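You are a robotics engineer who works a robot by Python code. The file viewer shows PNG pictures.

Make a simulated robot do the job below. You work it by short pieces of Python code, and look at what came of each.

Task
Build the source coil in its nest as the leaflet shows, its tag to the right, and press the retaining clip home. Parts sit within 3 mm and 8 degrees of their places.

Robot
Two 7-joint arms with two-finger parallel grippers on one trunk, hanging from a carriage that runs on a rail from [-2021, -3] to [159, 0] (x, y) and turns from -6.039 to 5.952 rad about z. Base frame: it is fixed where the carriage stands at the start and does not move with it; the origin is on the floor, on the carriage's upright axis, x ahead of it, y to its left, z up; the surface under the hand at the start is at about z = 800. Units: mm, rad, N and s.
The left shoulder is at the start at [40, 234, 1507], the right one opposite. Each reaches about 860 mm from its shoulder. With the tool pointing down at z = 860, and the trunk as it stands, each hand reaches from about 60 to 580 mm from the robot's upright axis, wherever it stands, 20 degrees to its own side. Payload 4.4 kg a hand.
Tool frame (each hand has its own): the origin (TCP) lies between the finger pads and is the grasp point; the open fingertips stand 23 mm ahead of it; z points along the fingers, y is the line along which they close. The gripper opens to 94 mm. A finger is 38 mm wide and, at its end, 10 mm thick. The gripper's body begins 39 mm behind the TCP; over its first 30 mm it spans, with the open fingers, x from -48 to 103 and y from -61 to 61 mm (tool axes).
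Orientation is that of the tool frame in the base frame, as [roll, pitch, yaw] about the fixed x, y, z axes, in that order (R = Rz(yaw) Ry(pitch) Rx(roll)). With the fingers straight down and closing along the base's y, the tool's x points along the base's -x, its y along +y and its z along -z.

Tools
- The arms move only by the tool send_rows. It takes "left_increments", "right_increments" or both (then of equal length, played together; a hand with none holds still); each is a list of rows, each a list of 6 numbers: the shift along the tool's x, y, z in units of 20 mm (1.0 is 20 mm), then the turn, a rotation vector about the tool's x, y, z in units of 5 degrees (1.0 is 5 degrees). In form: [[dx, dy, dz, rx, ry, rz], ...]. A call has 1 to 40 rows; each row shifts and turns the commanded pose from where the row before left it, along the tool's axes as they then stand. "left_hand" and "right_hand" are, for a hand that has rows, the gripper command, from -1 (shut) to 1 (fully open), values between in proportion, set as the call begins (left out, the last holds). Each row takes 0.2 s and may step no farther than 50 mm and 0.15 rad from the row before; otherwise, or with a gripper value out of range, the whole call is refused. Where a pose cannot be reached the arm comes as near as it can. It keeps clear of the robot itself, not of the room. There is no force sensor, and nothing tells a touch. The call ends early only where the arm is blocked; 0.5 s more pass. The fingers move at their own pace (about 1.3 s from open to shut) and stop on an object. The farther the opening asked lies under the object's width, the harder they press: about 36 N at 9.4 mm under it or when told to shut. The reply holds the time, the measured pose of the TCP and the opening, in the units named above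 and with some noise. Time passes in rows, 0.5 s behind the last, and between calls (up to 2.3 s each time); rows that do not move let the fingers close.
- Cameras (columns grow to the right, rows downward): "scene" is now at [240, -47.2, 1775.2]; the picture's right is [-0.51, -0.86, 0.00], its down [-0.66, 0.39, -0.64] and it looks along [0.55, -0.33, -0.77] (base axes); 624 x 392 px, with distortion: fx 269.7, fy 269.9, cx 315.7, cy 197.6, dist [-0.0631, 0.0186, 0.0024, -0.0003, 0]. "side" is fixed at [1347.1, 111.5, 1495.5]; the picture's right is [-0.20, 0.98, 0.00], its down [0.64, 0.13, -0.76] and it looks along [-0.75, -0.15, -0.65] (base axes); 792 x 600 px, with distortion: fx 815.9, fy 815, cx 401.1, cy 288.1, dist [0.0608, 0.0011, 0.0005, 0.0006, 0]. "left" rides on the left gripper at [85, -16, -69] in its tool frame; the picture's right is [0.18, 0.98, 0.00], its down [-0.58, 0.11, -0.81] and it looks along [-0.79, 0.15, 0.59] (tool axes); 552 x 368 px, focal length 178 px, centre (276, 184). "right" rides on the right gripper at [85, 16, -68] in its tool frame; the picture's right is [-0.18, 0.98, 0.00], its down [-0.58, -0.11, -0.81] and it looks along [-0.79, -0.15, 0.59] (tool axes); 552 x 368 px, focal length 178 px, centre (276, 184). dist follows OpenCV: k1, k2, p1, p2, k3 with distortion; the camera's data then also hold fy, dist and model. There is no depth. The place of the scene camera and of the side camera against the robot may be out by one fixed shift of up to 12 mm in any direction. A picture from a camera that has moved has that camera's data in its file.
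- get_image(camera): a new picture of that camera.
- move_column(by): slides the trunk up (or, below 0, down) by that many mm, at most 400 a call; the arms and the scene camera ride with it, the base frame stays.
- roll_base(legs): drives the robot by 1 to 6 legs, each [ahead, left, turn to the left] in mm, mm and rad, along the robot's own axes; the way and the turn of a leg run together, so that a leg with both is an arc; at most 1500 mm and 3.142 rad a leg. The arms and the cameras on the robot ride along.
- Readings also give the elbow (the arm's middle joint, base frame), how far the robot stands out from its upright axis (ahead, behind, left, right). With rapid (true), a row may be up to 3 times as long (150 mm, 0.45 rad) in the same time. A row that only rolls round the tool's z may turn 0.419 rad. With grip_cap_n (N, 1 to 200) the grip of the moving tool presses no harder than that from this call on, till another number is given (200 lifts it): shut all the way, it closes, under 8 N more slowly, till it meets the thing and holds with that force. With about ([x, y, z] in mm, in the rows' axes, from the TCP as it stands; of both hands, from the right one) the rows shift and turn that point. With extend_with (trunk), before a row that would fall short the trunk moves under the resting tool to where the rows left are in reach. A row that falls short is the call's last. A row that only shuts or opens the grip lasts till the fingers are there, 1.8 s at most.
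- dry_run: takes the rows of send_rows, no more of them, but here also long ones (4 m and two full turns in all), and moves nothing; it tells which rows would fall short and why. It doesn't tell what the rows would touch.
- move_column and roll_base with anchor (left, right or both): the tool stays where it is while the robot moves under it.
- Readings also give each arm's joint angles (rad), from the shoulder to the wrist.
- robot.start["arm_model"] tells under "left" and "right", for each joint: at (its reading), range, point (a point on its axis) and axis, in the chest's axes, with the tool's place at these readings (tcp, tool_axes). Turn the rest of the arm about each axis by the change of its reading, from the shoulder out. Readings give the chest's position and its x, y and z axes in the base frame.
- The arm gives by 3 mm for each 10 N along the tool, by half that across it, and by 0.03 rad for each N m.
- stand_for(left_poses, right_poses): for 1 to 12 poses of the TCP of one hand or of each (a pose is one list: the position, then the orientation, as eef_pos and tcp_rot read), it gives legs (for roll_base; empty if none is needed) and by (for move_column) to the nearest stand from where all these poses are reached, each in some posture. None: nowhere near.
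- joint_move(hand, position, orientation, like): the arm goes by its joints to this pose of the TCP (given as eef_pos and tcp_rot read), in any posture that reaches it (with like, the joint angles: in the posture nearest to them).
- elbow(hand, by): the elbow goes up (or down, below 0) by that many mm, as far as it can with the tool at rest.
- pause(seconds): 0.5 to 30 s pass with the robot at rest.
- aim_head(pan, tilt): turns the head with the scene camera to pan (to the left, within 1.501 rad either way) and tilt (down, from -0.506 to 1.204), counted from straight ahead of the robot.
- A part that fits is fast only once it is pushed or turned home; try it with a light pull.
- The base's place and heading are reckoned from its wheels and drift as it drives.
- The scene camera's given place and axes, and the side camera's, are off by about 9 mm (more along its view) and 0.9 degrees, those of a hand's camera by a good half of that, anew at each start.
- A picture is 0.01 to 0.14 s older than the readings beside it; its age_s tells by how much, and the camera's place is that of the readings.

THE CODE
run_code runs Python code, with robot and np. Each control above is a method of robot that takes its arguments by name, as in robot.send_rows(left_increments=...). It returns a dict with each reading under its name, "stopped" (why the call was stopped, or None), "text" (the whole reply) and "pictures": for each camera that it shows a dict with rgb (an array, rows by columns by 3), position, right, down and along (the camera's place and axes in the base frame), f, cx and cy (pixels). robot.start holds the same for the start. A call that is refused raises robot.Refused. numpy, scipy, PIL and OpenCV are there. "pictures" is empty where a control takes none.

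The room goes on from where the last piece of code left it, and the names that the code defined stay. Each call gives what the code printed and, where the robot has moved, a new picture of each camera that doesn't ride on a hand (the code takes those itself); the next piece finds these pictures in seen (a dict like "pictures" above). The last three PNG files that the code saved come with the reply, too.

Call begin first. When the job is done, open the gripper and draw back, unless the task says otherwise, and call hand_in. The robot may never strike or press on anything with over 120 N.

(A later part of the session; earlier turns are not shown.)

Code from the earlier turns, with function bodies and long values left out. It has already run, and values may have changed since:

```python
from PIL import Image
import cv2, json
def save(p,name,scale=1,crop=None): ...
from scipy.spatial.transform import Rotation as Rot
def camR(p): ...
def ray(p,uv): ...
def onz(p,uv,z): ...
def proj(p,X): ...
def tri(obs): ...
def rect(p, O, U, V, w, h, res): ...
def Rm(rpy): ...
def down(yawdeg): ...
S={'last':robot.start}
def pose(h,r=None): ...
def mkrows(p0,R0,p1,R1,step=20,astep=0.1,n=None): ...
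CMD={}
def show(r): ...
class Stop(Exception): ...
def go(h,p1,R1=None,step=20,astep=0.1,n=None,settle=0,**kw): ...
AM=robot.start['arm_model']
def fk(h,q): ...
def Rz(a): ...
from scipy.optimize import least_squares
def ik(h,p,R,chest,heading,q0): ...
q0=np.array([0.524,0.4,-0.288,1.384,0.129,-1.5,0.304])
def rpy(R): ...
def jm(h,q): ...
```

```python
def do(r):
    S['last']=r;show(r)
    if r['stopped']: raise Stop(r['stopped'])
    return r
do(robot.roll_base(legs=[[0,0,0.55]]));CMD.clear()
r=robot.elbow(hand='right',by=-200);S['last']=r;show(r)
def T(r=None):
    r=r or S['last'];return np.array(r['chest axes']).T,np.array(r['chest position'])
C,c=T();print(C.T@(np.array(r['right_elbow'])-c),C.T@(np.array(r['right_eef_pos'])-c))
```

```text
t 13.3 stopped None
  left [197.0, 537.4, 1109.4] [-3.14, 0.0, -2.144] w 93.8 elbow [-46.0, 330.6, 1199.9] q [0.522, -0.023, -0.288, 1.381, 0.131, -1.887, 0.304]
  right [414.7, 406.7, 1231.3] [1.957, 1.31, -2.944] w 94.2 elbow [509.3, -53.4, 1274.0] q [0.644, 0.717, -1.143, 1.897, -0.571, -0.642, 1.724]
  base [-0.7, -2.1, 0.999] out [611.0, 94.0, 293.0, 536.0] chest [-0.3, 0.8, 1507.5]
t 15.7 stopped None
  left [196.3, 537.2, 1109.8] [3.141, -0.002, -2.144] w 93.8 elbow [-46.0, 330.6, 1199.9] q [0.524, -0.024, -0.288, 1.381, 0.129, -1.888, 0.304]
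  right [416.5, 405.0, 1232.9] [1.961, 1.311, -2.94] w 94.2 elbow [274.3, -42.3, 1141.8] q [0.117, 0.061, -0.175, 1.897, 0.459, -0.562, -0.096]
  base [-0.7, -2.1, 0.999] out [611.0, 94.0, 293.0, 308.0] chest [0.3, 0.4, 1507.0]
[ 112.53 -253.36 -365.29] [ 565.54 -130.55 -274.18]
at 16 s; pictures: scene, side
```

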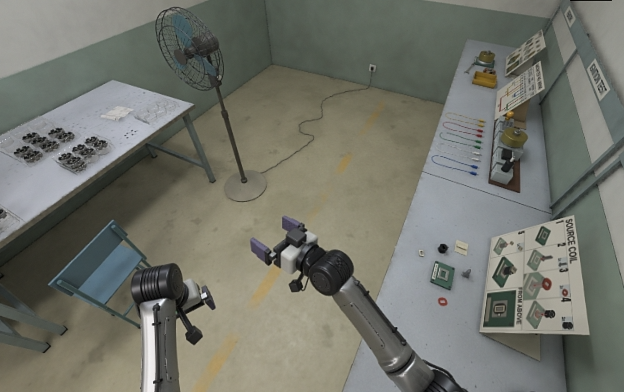

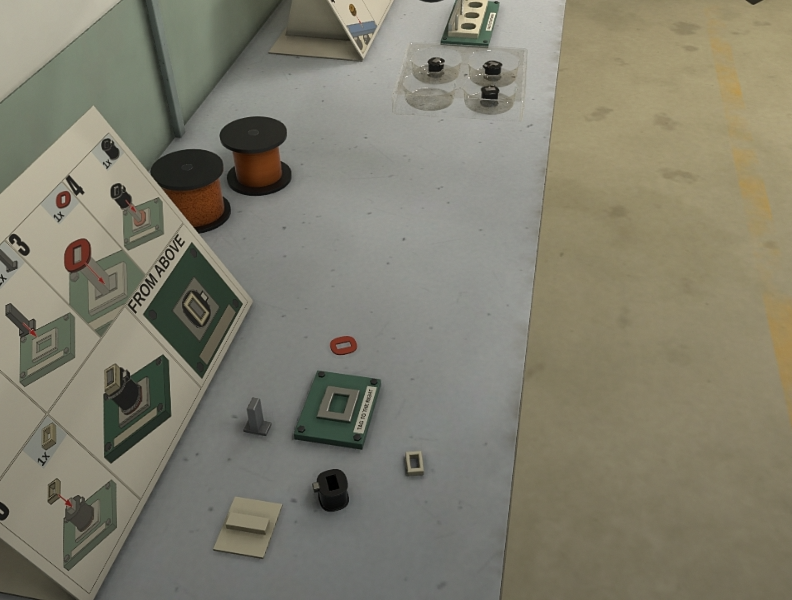

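```python
CMD.clear()
for x in (490,420,360,320):
    C,c=T()
    r=go('right',C@np.array([x,-130,-275.])+c,step=15)
    print(C.T@(np.array(r['right_elbow'])-c),C.T@(np.array(r['right_eef_pos'])-c),r['stands out'],r['right_joint angles'])
    if r['right_elbow'][1]<-330: break
```

```text
[  41.73 -252.24 -373.98] [ 488.7  -128.92 -275.58] [607.0, 94.0, 293.0, 308.0] [-0.08, 0.059, -0.176, 2.114, 0.407, -0.581, -0.08]
[ -29.96 -251.33 -366.08] [ 419.79 -129.16 -276.13] [607.0, 105.0, 293.0, 310.0] [-0.274, 0.061, -0.183, 2.279, 0.393, -0.562, -0.106]
[ -95.81 -257.3  -345.88] [ 359.33 -128.97 -276.82] [607.0, 169.0, 293.0, 319.0] [-0.452, 0.08, -0.206, 2.398, 0.37, -0.499, -0.122]
[-142.28 -267.23 -326.73] [ 318.9  -128.3  -276.78] [607.0, 213.0, 293.0, 328.0] [-0.583, 0.105, -0.227, 2.463, 0.356, -0.431, -0.138]
at 21 s; pictures: scene, side
```

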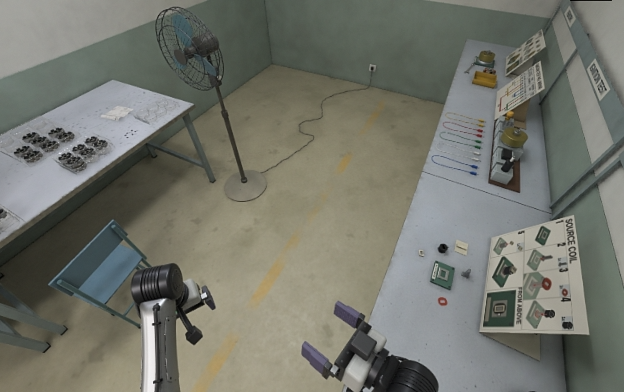

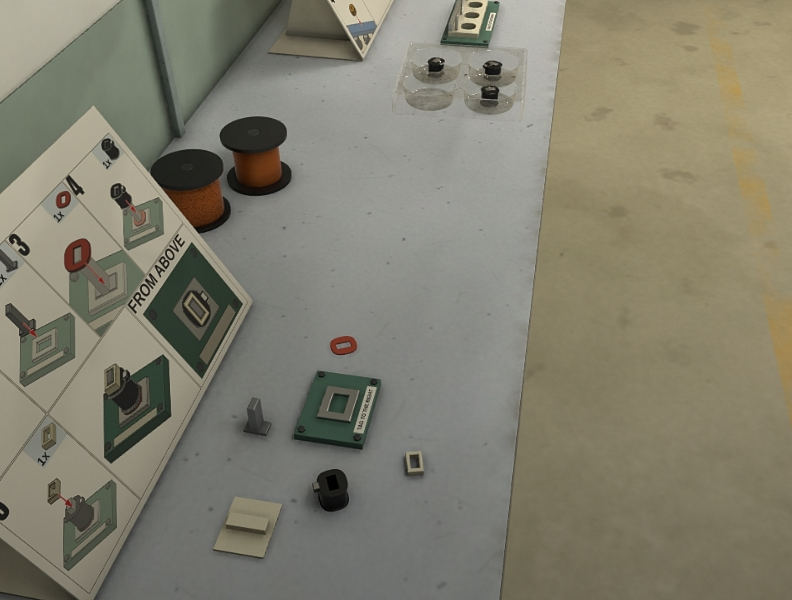

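```python
do(robot.roll_base(legs=[[0,0,-0.995]]));CMD.clear()
C,c=T()
r=go('left',C@np.array([440,440,-390.])+c,down(200));show(r)
do(robot.roll_base(legs=[[152,0,0]]));CMD.clear()
do(robot.roll_base(legs=[[0,0,-0.6]]));CMD.clear()
do(robot.aim_head(pan=-0.5,tilt=1.1))
```

```text
t 23.9 stopped None
  left [558.6, 124.6, 1108.4] [3.139, -0.001, 3.141] w 93.8 elbow [253.0, 216.4, 1200.0] q [0.524, -0.024, -0.288, 1.379, 0.129, -1.888, 0.304]
  right [320.5, -128.5, 1230.3] [1.958, 1.309, 2.344] w 94.2 elbow [-138.3, -267.5, 1181.4] q [-0.581, 0.105, -0.227, 2.461, 0.358, -0.431, -0.138]
  base [0.9, 2.5, -0.0] out [607.0, 212.0, 293.0, 328.0] chest [0.1, 0.6, 1507.3]
t 27.8 stopped None
  left [440.2, 441.5, 1116.9] [-3.138, -0.006, -2.792] w 93.8 elbow [135.7, 382.0, 1176.1] q [0.194, 0.387, 0.22, 1.716, 0.361, -1.984, 0.194]
  right [320.4, -128.7, 1230.3] [1.958, 1.312, 2.347] w 94.2 elbow [-138.3, -267.5, 1181.4] q [-0.581, 0.105, -0.227, 2.461, 0.358, -0.431, -0.138]
  base [0.9, 2.5, -0.0] out [491.0, 212.0, 506.0, 329.0] chest [0.1, 0.5, 1507.3]
t 29.4 stopped None
  left [593.3, 440.5, 1115.8] [-3.14, -0.006, -2.792] w 93.8 elbow [290.6, 381.0, 1177.4] q [0.194, 0.387, 0.218, 1.717, 0.36, -1.984, 0.194]
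  right [473.4, -129.3, 1230.8] [1.957, 1.313, 2.344] w 94.2 elbow [15.3, -269.3, 1181.6] q [-0.581, 0.105, -0.227, 2.461, 0.358, -0.431, -0.138]
  base [151.1, 0.8, 0.001] out [491.0, 212.0, 505.0, 329.0] chest [152.9, 0.3, 1507.6]
t 31.3 stopped None
  left [766.1, 114.3, 1116.8] [3.141, -0.007, 2.888] w 93.8 elbow [481.8, 233.4, 1176.1] q [0.194, 0.387, 0.218, 1.716, 0.36, -1.984, 0.194]
  right [344.1, -287.5, 1230.6] [1.959, 1.31, 1.745] w 94.2 elbow [-113.3, -141.2, 1179.2] q [-0.581, 0.106, -0.227, 2.461, 0.358, -0.431, -0.138]
  base [149.9, -0.6, -0.6] out [491.0, 212.0, 505.0, 329.0] chest [152.8, 0.1, 1507.6]
t 32.5 stopped None
  left [766.1, 114.6, 1116.8] [-3.142, -0.005, 2.889] w 93.8 elbow [482.2, 236.6, 1173.7] q [0.194, 0.387, 0.218, 1.717, 0.36, -1.984, 0.194]
  right [344.2, -287.3, 1230.5] [1.959, 1.31, 1.741] w 94.2 elbow [-113.3, -141.2, 1179.2] q [-0.581, 0.105, -0.227, 2.461, 0.358, -0.431, -0.138]
  base [149.9, -0.6, -0.6] out [491.0, 212.0, 505.0, 328.0] chest [152.8, 0.3, 1507.6]
at 32 s; pictures: scene, side
```

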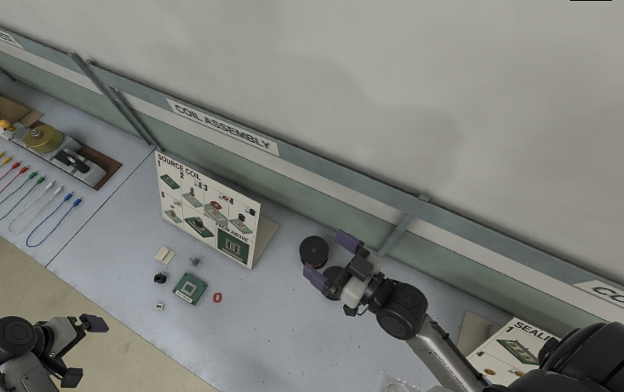

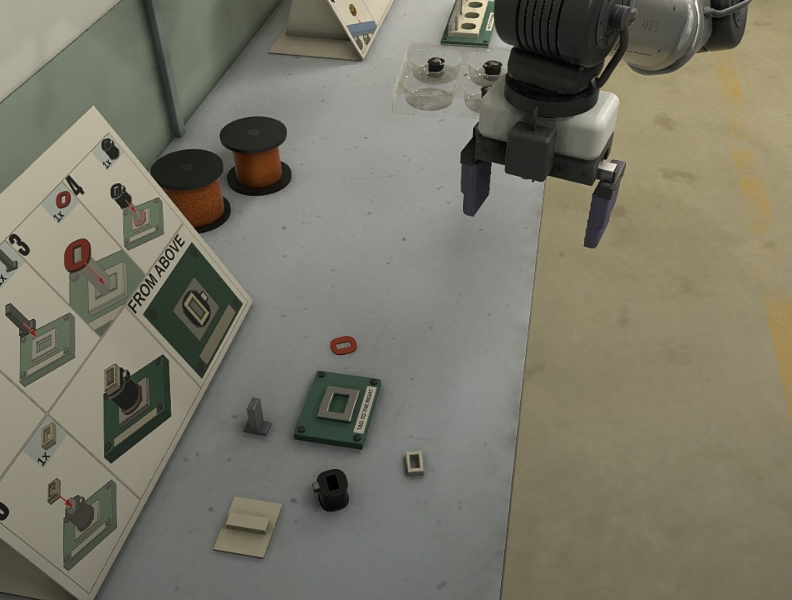

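```python
print('other leaflet',onz(seen['side'],[(360,59),(270,52)],800), onz(seen['scene'],[(546,319)],1063))
do(robot.roll_base(legs=[[0,0,-0.3]]));CMD.clear()
C,c=T()
pts,t,R=fk('right',S['last']['right_joint angles']);print((C@pts.T).T+c)
do(robot.move_column(by=-100));CMD.clear()
do(robot.aim_head(pan=-0.9,tilt=1.2))
```

```text
other leaflet [[-111.35 -265.1   800.  ]
 [-105.53 -446.07  800.  ]] [-172.31 -431.37 1063.  ]
t 33.9 stopped None
  left [772.4, -70.6, 1116.9] [-3.141, -0.005, 2.591] w 93.8 elbow [538.0, 129.6, 1178.7] q [0.194, 0.387, 0.218, 1.716, 0.36, -1.984, 0.194]
  right [251.1, -331.6, 1230.6] [1.958, 1.309, 1.443] w 94.2 elbow [-143.9, -57.6, 1180.0] q [-0.581, 0.105, -0.227, 2.461, 0.358, -0.431, -0.138]
  base [154.5, 1.7, -0.903] out [491.0, 212.0, 505.0, 329.0] chest [152.9, 0.3, 1507.6]
[[  51.28 -131.32 1507.58]
 [  -5.92 -176.68 1507.58]
 [ -53.18 -135.88 1414.16]
 [-142.56  -56.13 1178.93]
 [ -56.28 -122.27 1180.03]
 [ 109.98 -252.76 1245.79]
 [ 157.99 -279.07 1240.44]]
t 35.7 stopped None
  left [772.4, -72.0, 1016.8] [-3.141, -0.005, 2.591] w 93.8 elbow [537.7, 131.0, 1076.1] q [0.194, 0.387, 0.22, 1.717, 0.361, -1.984, 0.194]
  right [251.2, -331.2, 1132.0] [1.956, 1.311, 1.441] w 94.2 elbow [-141.3, -57.8, 1077.5] q [-0.579, 0.105, -0.227, 2.463, 0.354, -0.433, -0.134]
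  base [154.6, 1.7, -0.903] out [491.0, 212.0, 505.0, 329.0] chest [154.1, -0.3, 1409.3]
t 37.0 stopped None
  left [771.6, -69.9, 1016.6] [-3.141, -0.005, 2.591] w 93.8 elbow [537.7, 131.1, 1073.9] q [0.194, 0.387, 0.218, 1.717, 0.36, -1.984, 0.194]
  right [251.2, -331.0, 1131.5] [1.96, 1.311, 1.445] w 94.2 elbow [-142.9, -55.1, 1080.0] q [-0.579, 0.105, -0.227, 2.461, 0.354, -0.431, -0.134]
  base [154.5, 1.7, -0.903] out [491.0, 212.0, 505.0, 329.0] chest [154.0, -0.3, 1409.2]
at 37 s; pictures: scene, side
```

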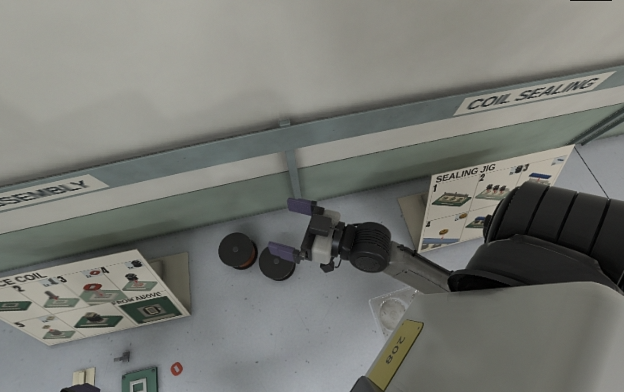

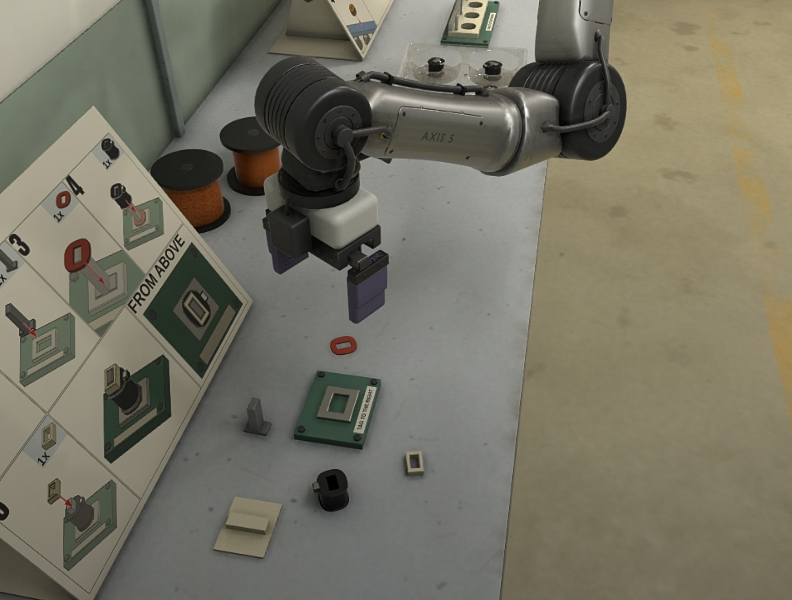

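```python
do(robot.move_column(by=-90));CMD.clear()
for i in range(5):
    r=robot.pause(seconds=0.7);S['last']=r;print(r['left_eef_pos'],r['left_tcp_rot'],r['chest position'])
r=go('left',[770,-80,920],down(90),step=15,settle=3);show(r)
for i in range(3):
    r=robot.pause(seconds=0.7);S['last']=r;print(r['left_eef_pos'],r['left_tcp_rot'],r['chest position'])
p=robot.get_image(camera='left')['pictures']['left']
print({k:v for k,v in p.items() if k!='rgb'})
save(p['rgb'][::-1,::-1].copy(),'a.png',2)
```

```text
t 38.6 stopped None
  left [772.2, -71.5, 928.2] [-3.141, -0.005, 2.591] w 93.8 elbow [536.3, 132.3, 983.6] q [0.194, 0.389, 0.22, 1.717, 0.361, -1.984, 0.194]
  right [252.5, -331.8, 1042.3] [1.955, 1.312, 1.442] w 94.2 elbow [-143.1, -54.3, 989.7] q [-0.579, 0.106, -0.229, 2.461, 0.353, -0.431, -0.133]
  base [154.6, 1.7, -0.903] out [491.0, 212.0, 506.0, 329.0] chest [152.5, 0.6, 1318.3]
[771.9, -71.3, 926.4] [-3.141, -0.005, 2.591] [152.4, 0.7, 1318.2]
[771.9, -71.3, 926.3] [-3.141, -0.005, 2.591] [152.4, 0.7, 1318.2]
[771.9, -71.3, 926.3] [-3.141, -0.005, 2.591] [152.4, 0.7, 1318.2]
[771.9, -71.3, 926.3] [-3.141, -0.005, 2.591] [152.4, 0.7, 1318.2]
[771.9, -71.3, 926.3] [-3.141, -0.005, 2.591] [152.4, 0.7, 1318.2]
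t 45.0 stopped None
  left [770.9, -81.2, 919.5] [-3.139, 0.0, 1.573] w 93.8 elbow [596.0, 193.8, 1039.3] q [0.187, 0.681, -0.105, 1.698, 0.709, -1.789, -0.503]
  right [252.4, -331.5, 1041.8] [1.957, 1.309, 1.443] w 94.2 elbow [-143.0, -57.3, 986.5] q [-0.579, 0.105, -0.229, 2.463, 0.353, -0.433, -0.133]
  base [154.5, 1.7, -0.903] out [500.0, 212.0, 543.0, 329.0] chest [153.1, 0.4, 1317.3]
[770.8, -81.2, 919.4] [-3.139, 0.0, 1.573] [153.1, 0.4, 1317.3]
[770.8, -81.2, 919.4] [-3.139, 0.0, 1.573] [153.1, 0.4, 1317.3]
[770.9, -81.2, 919.4] [-3.139, 0.0, 1.573] [153.1, 0.4, 1317.3]
{'position': array([755.1,   4.8, 988.6]), 'right': array([ 0.98,  0.19, -0.  ]), 'down': array([ 0.11, -0.58,  0.81]), 'along': array([ 0.15, -0.79, -0.59]), 'f': 178.3, 'cx': 276.0, 'cy': 184.0, 'age_s': 0.031}
at 47 s; pictures: scene, side, a.png
```

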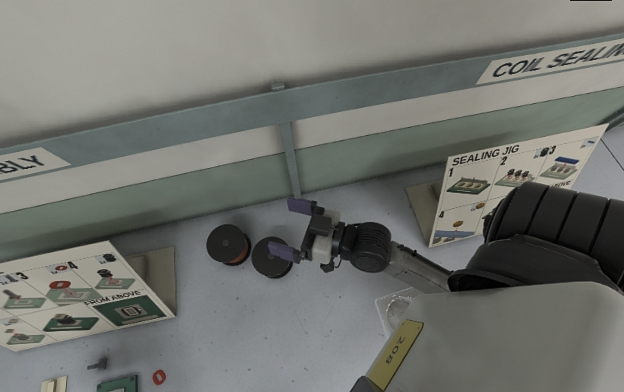

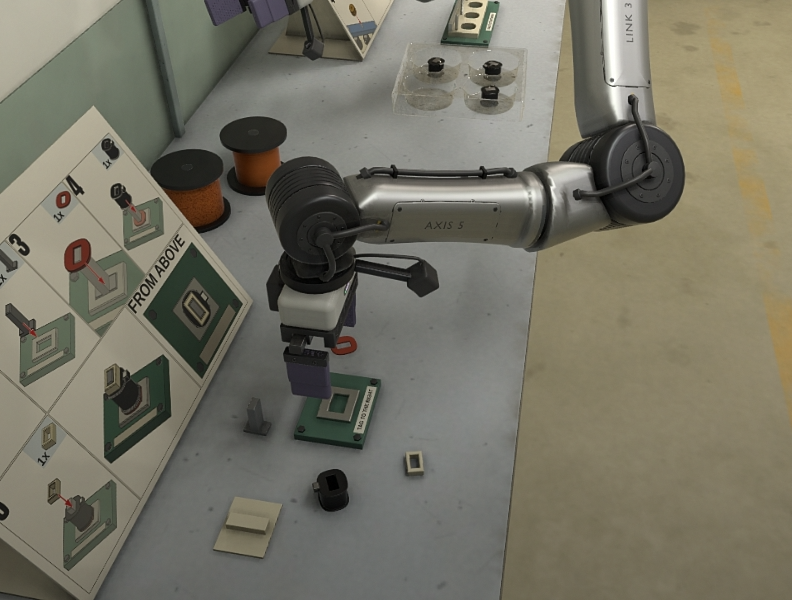

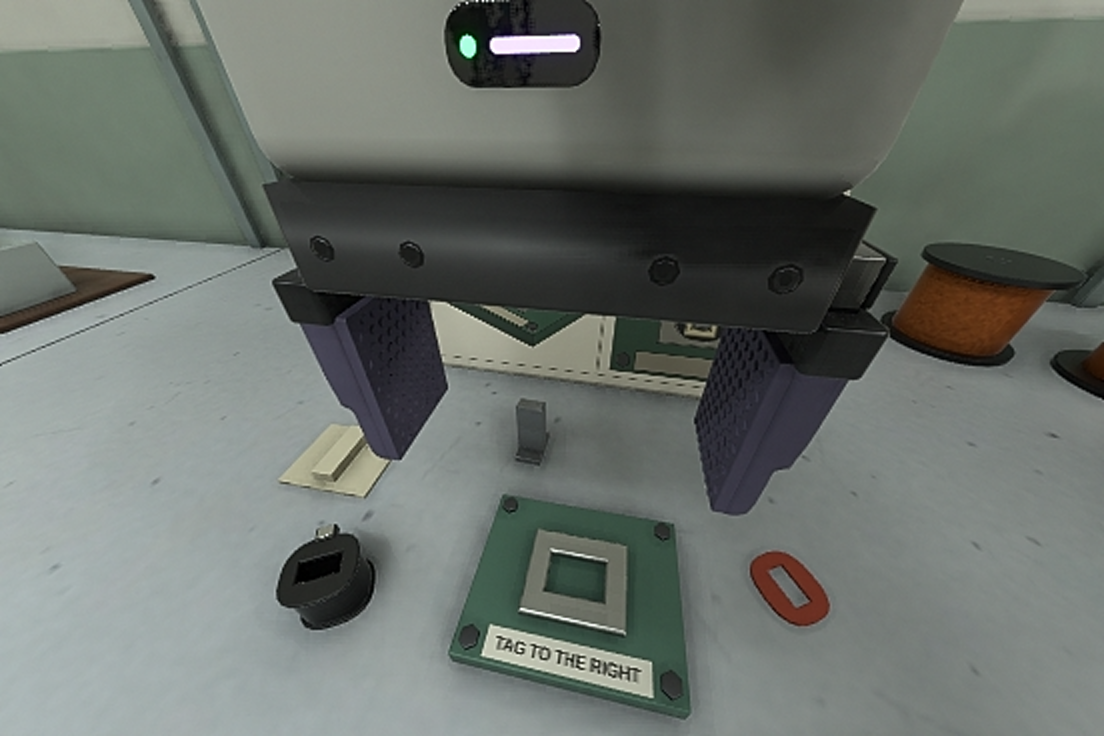

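```python
VIEWS=[]
def snap(tag='',wait=0.6):
    if wait: S['last']=robot.pause(seconds=wait)
    p=robot.get_image(camera='left')['pictures']['left']
    v=dict(p=p,cmd=CMD.get('left'),meas=pose('left'),w=S['last']['left_grip_width'],tag=tag,q=S['last']['left_joint angles'])
    VIEWS.append(v)
    pc,Rc=v['cmd'];pm,Rmm=v['meas']
    print(len(VIEWS)-1,tag,'meas-cmd',pm-pc,1000*Rot.from_matrix(Rmm@Rc.T).as_rotvec(),'cam in cmd',Rc.T@(p['position']-pc),'cam in meas',Rmm.T@(p['position']-pm),'w',v['w'],'elb',S['last']['left_elbow'])
    return v
snap('cal')
for pos,y in [((770,-80,885),90),((770,-80,890),45),((770,-80,890),5),((770,-80,890),135),((770,-80,890),180),((770,-80,920),180),((770,-80,890),225),((770,-80,890),260)]:
    go('left',pos,down(y),step=15,astep=0.14); snap('cal')
def sheet(vs,name,sc=1,cols=3):
    ims=[cv2.resize(v['p']['rgb'][::-1,::-1],None,fx=sc,fy=sc,interpolation=cv2.INTER_CUBIC) for v in vs]
    while len(ims)%cols: ims.append(np.zeros_like(ims[0]))
    Image.fromarray(np.vstack([np.hstack(ims[i:i+cols]) for i in range(0,len(ims),cols)])).save(name)
sheet(VIEWS,'a.png')
```

```text
0 cal meas-cmd [ 0.9 -1.2 -0.6] [-0.    2.59  2.2 ] cam in cmd [ 84.8 -14.9 -68.6] cam in meas [ 86.03 -15.79 -69.16] w 93.8 elb [596.0, 193.8, 1039.3]
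1 cal meas-cmd [ 1.5  0.4 -1.1] [-0.    2.59  2.2 ] cam in cmd [ 84.5 -16.9 -67.6] cam in meas [ 84.14 -18.39 -68.65] w 93.8 elb [589.9, 192.7, 1028.3]
2 cal meas-cmd [-0.6  0.5 -0.7] [-0.42 -0.42  3.6 ] cam in cmd [ 85.98 -15.56 -66.5 ] cam in meas [ 86.11 -14.43 -67.21] w 93.8 elb [619.2, 209.2, 1063.8]
3 cal meas-cmd [1.  0.1 1.3] [-0.42 -2.04 -0.27] cam in cmd [ 86.47 -16.53 -67.5 ] cam in meas [ 85.59 -16.5  -66.04] w 93.8 elb [638.5, 215.9, 1085.7]
4 cal meas-cmd [ 1.1 -0.1  1.3] [0.99 3.25 2.81] cam in cmd [ 84.43 -15.98 -67.2 ] cam in meas [ 85.52 -16.55 -65.62] w 93.8 elb [556.8, 165.3, 1003.7]
5 cal meas-cmd [ 0.8 -0.4  1.3] [3.59 1.   1.59] cam in cmd [ 85.1 -16.6 -67.1] cam in meas [ 85.99 -15.83 -65.77] w 93.8 elb [524.3, 124.0, 978.9]
6 cal meas-cmd [ 0.2 -0.3  0.3] [3.59 1.   1.59] cam in cmd [ 83.  -16.7 -68. ] cam in meas [ 83.29 -16.02 -67.67] w 93.8 elb [534.3, 121.3, 985.5]
7 cal meas-cmd [ 1.1 -1.2  0.1] [-2.54  1.7  -0.8 ] cam in cmd [ 84.43 -16.4  -68.6 ] cam in meas [ 84.55 -14.89 -68.24] w 93.8 elb [490.4, 70.3, 969.8]
8 cal meas-cmd [ 1.  -1.2 -0.1] [-2.85  1.1   3.33] cam in cmd [ 84.57 -17.96 -68.2 ] cam in meas [ 83.82 -16.45 -68.06] w 93.8 elb [472.7, 26.3, 969.0]
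at 66 s; pictures: scene, side, a.png
```

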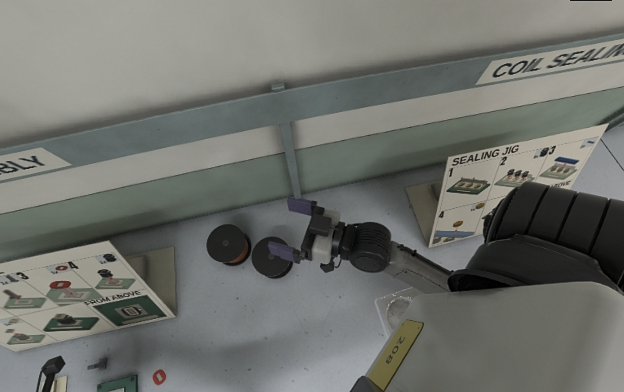

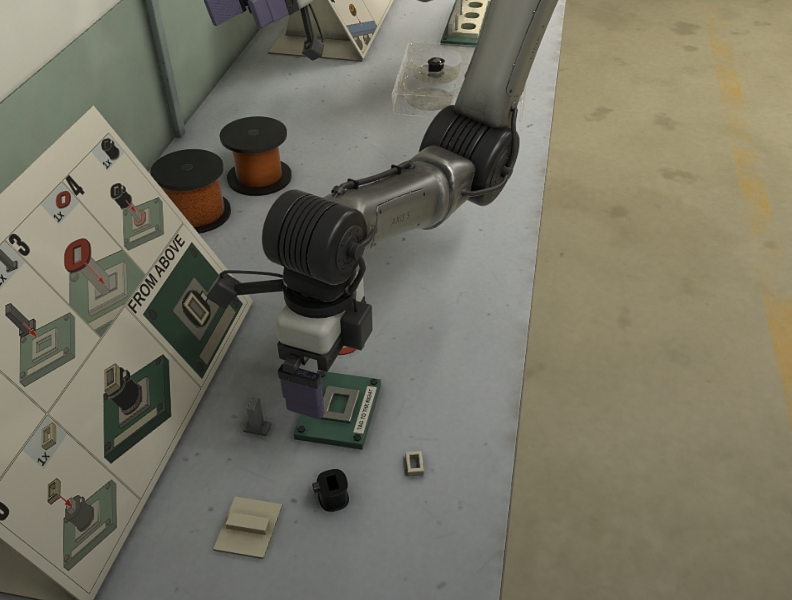

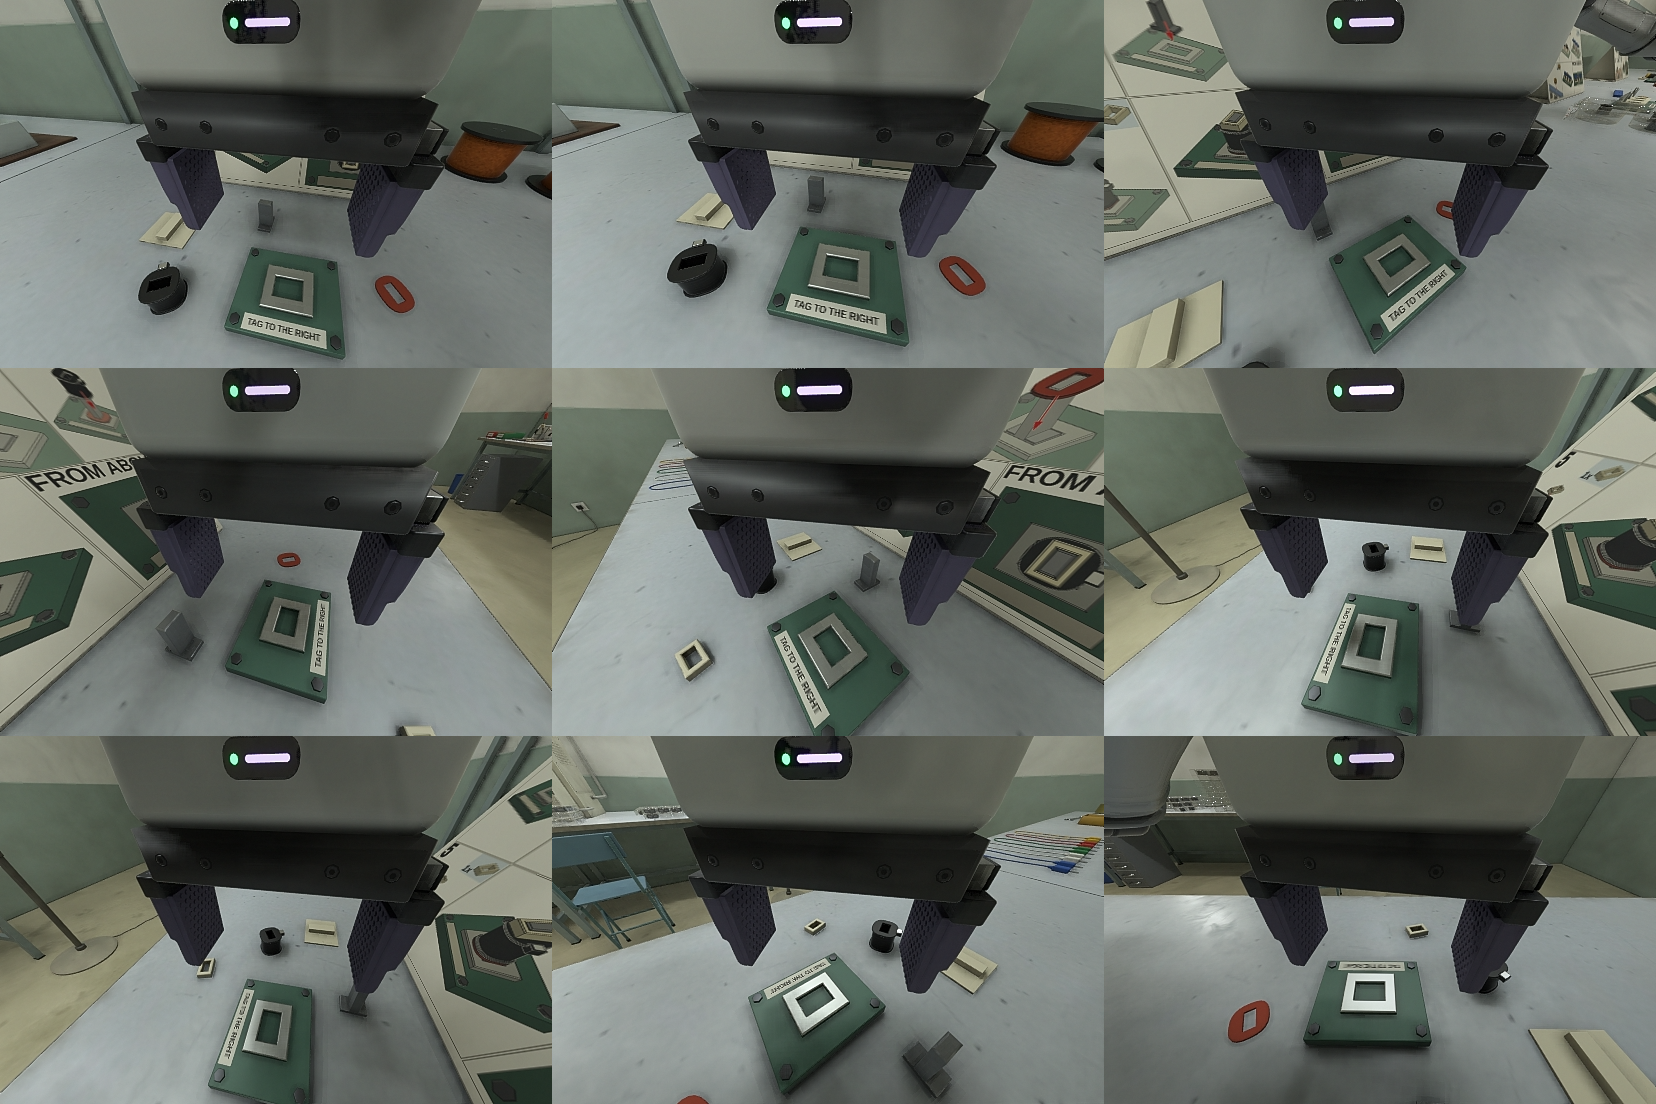

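```python
go('left',(770,-80,900),down(180),step=15,astep=0.14)
def tilt(y,ax,deg): return down(y)@Rot.from_euler(ax,deg,degrees=True).as_matrix()
for pos,R in [((770,-80,895),tilt(135,'x',15)),((770,-80,895),tilt(135,'x',-15)),((760,-70,895),tilt(90,'y',15)),((770,-90,895),tilt(90,'y',-15)),((770,-60,880),down(90))]:
    go('left',pos,R,step=15,astep=0.12); snap('cal')
# nominal mount from all given camera data
Rs=[v['cmd'][1].T@camR(v['p']).T for v in VIEWS]
RC0=Rot.from_matrix(np.array([ (lambda u,s,vt:u@vt)(*np.linalg.svd(R)) for R in Rs])).mean().as_matrix()
TC0=np.mean([v['cmd'][1].T@(v['p']['position']-v['cmd'][0]) for v in VIEWS],0)
print(RC0,TC0)
CAL=dict(R=RC0,t=TC0,f=178.3,cx=276.,cy=184.)
def cam(v,cal=None,pose_=None):
    cal=cal or CAL
    p,R=pose_ or v.get('true') or v['cmd']
    Rc=R@cal['R']
    return dict(rgb=v['p']['rgb'],position=p+R@cal['t'],right=Rc[:,0],down=Rc[:,1],along=Rc[:,2],f=cal['f'],cx=cal['cx'],cy=cal['cy'])
def top(p,cx,cy,z,w=120,h=100,res=0.3):
    # worker's view: right = -x, down = +y
    return rect(p,(cx+w/2,cy-h/2,z),(-1,0,0),(0,1,0),w,h,res)
def tile(ims,name,cols=4):
    ims=list(ims)
    while len(ims)%cols: ims.append(np.zeros_like(ims[0]))
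    Image.fromarray(np.vstack([np.hstack(ims[i:i+cols]) for i in range(0,len(ims),cols)])).save(name)
tile([top(cam(v),770,-80,815) for v in VIEWS],'a.png')
```

```text
9 cal meas-cmd [-0.8 -1.6 -0.2] [2.97 2.68 1.81] cam in cmd [ 84.22 -15.21 -67.98] cam in meas [ 85.05 -13.38 -68.33] w 93.8 elb [551.2, 155.0, 995.8]
10 cal meas-cmd [-1.2 -0.9  0.6] [-0.14 -4.1   4.81] cam in cmd [ 84.92 -16.45 -68.39] cam in meas [ 84.68 -14.52 -67.6 ] w 93.8 elb [564.2, 162.0, 1006.4]
11 cal meas-cmd [-0.4  1.   0.4] [0.2  3.47 0.13] cam in cmd [ 85.88 -14.4  -67.06] cam in meas [ 84.82 -14.29 -66.86] w 93.8 elb [611.2, 179.3, 1045.8]
12 cal meas-cmd [-0.1  0.  -0.3] [ 4.8   2.51 -0.46] cam in cmd [ 85.49 -15.8  -67.32] cam in meas [ 85.74 -15.85 -67.16] w 93.8 elb [583.9, 218.1, 1029.5]
13 cal meas-cmd [ 0.  -0.1 -1. ] [-1.   -2.59  1.2 ] cam in cmd [ 85.9 -16.8 -66.7] cam in meas [ 85.95 -16.52 -67.83] w 93.8 elb [594.9, 217.2, 1041.5]
[[ 0.19 -0.58 -0.79]
 [ 0.98  0.11  0.15]
 [-0.   -0.81  0.59]] [ 84.98 -16.16 -67.62]
at 78 s; pictures: scene, side, a.png
```

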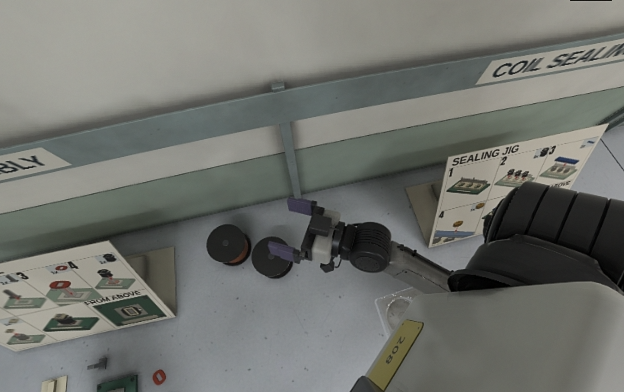

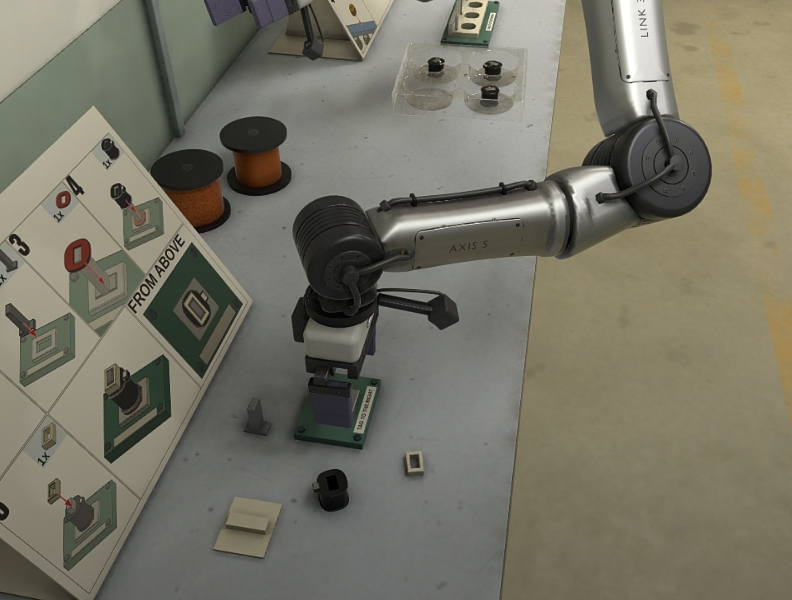

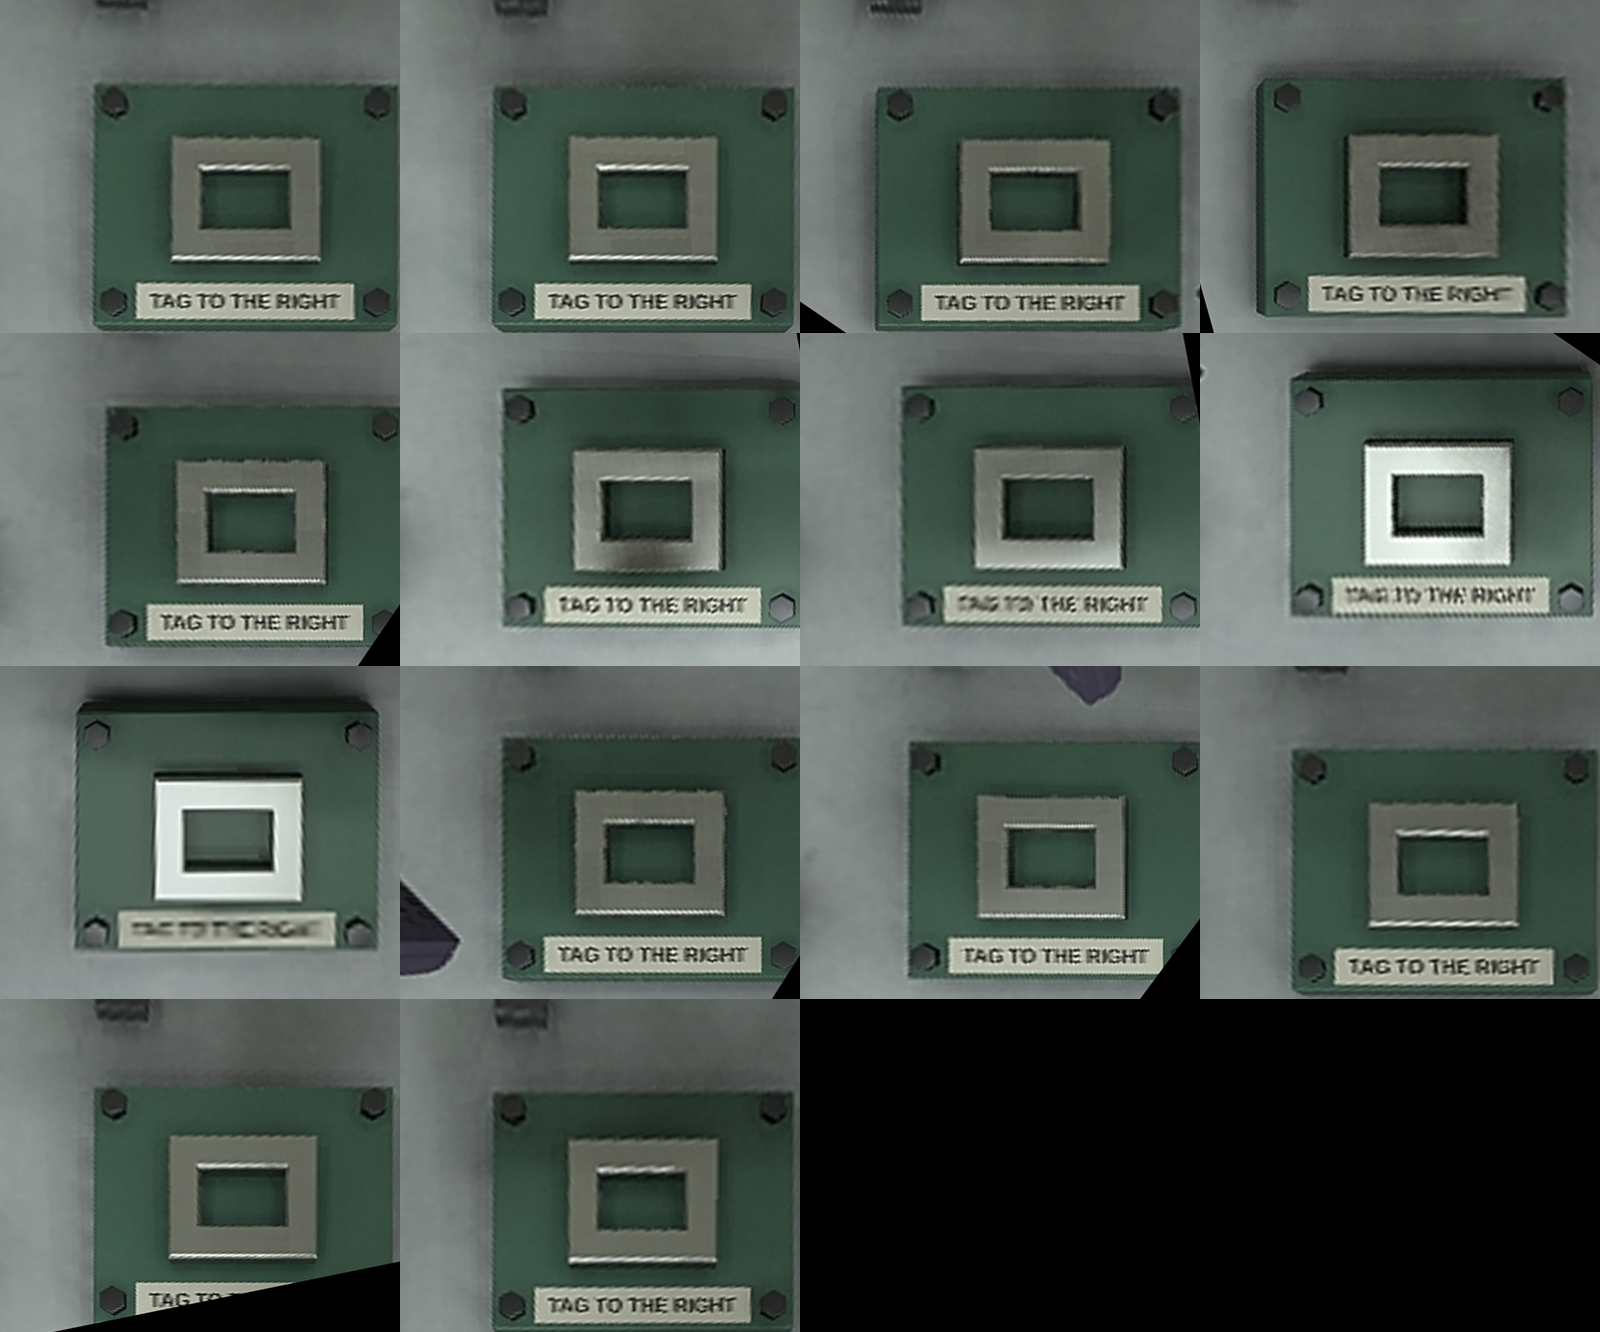

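```python
clicks=[[(115,103),(378,104),(114,302),(376,302)],[(112,103),(374,104),(112,302),(373,302)],[(100,104),(362,105),(100,302),(362,304)],[(87,97),(348,98),(87,295),(348,296)],
[(123,92),(386,93),(123,290),(385,290)],[(120,77),(382,78),(119,274),(382,273)],[(120,75),(383,76),(119,273),(383,272)],[(109,68),(370,68),(107,266),(370,265)],[(96,68),(358,68),(96,267),(358,267)],
[(121,90),(384,91),(120,290),(384,290)],[(126,96),(385,95),(126,291),(385,291)],[(111,102),(376,102),(110,301),(376,301)],[(114,105),(373,105),(112,301)],[(112,109),(373,109),(111,306),(372,306)]]
def pj(c,X):
    q=(np.asarray(X,float).reshape(-1,3)-c['position'])@camR(c).T
    return np.c_[c['cx']+c['f']*q[:,0]/q[:,2],c['cy']+c['f']*q[:,1]/q[:,2]]
obs=[]
for i,cl in enumerate(clicks):
    for j,(u,w) in enumerate(cl):
        obs.append((i,j,pj(cam(VIEWS[i]),[830-(u+.5)*.3,-130+(w+.5)*.3,815])[0]))
def mkcal(x): return dict(R=RC0@Rot.from_rotvec(x[3:6]).as_matrix(),t=TC0+x[:3],f=178.3,cx=276.,cy=184.)
def f(x):
    cal=mkcal(x);B=x[6:].reshape(4,3)
    return np.concatenate([pj(cam(VIEWS[i],cal),B[j])[0]-uv for i,j,uv in obs])
s=least_squares(f,np.r_[np.zeros(6),[797,-102,815,718,-102,815,797,-43,815,718,-43,815]])
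print(s.x[:3],np.degrees(s.x[3:6]),s.x[6:].reshape(4,3),np.sqrt(np.mean(s.fun**2)))
XC=s.x[:6].copy();CAL=mkcal(XC);BOLT=s.x[6:].reshape(4,3);NC=BOLT.mean(0);print(NC)
tile([top(cam(v),NC[0],NC[1],NC[2]-1.5,110,90,0.275) for v in VIEWS],'a.png')
```

```text
[-2.59  0.55 -1.89] [-0.23  0.53  0.34] [[ 799.71 -104.58  813.08]
 [ 718.84 -104.5   812.64]
 [ 799.69  -43.35  813.32]
 [ 718.76  -43.53  812.34]] 0.42491441539599106
[759.25 -73.99 812.84]
at 78 s; pictures: a.png
```

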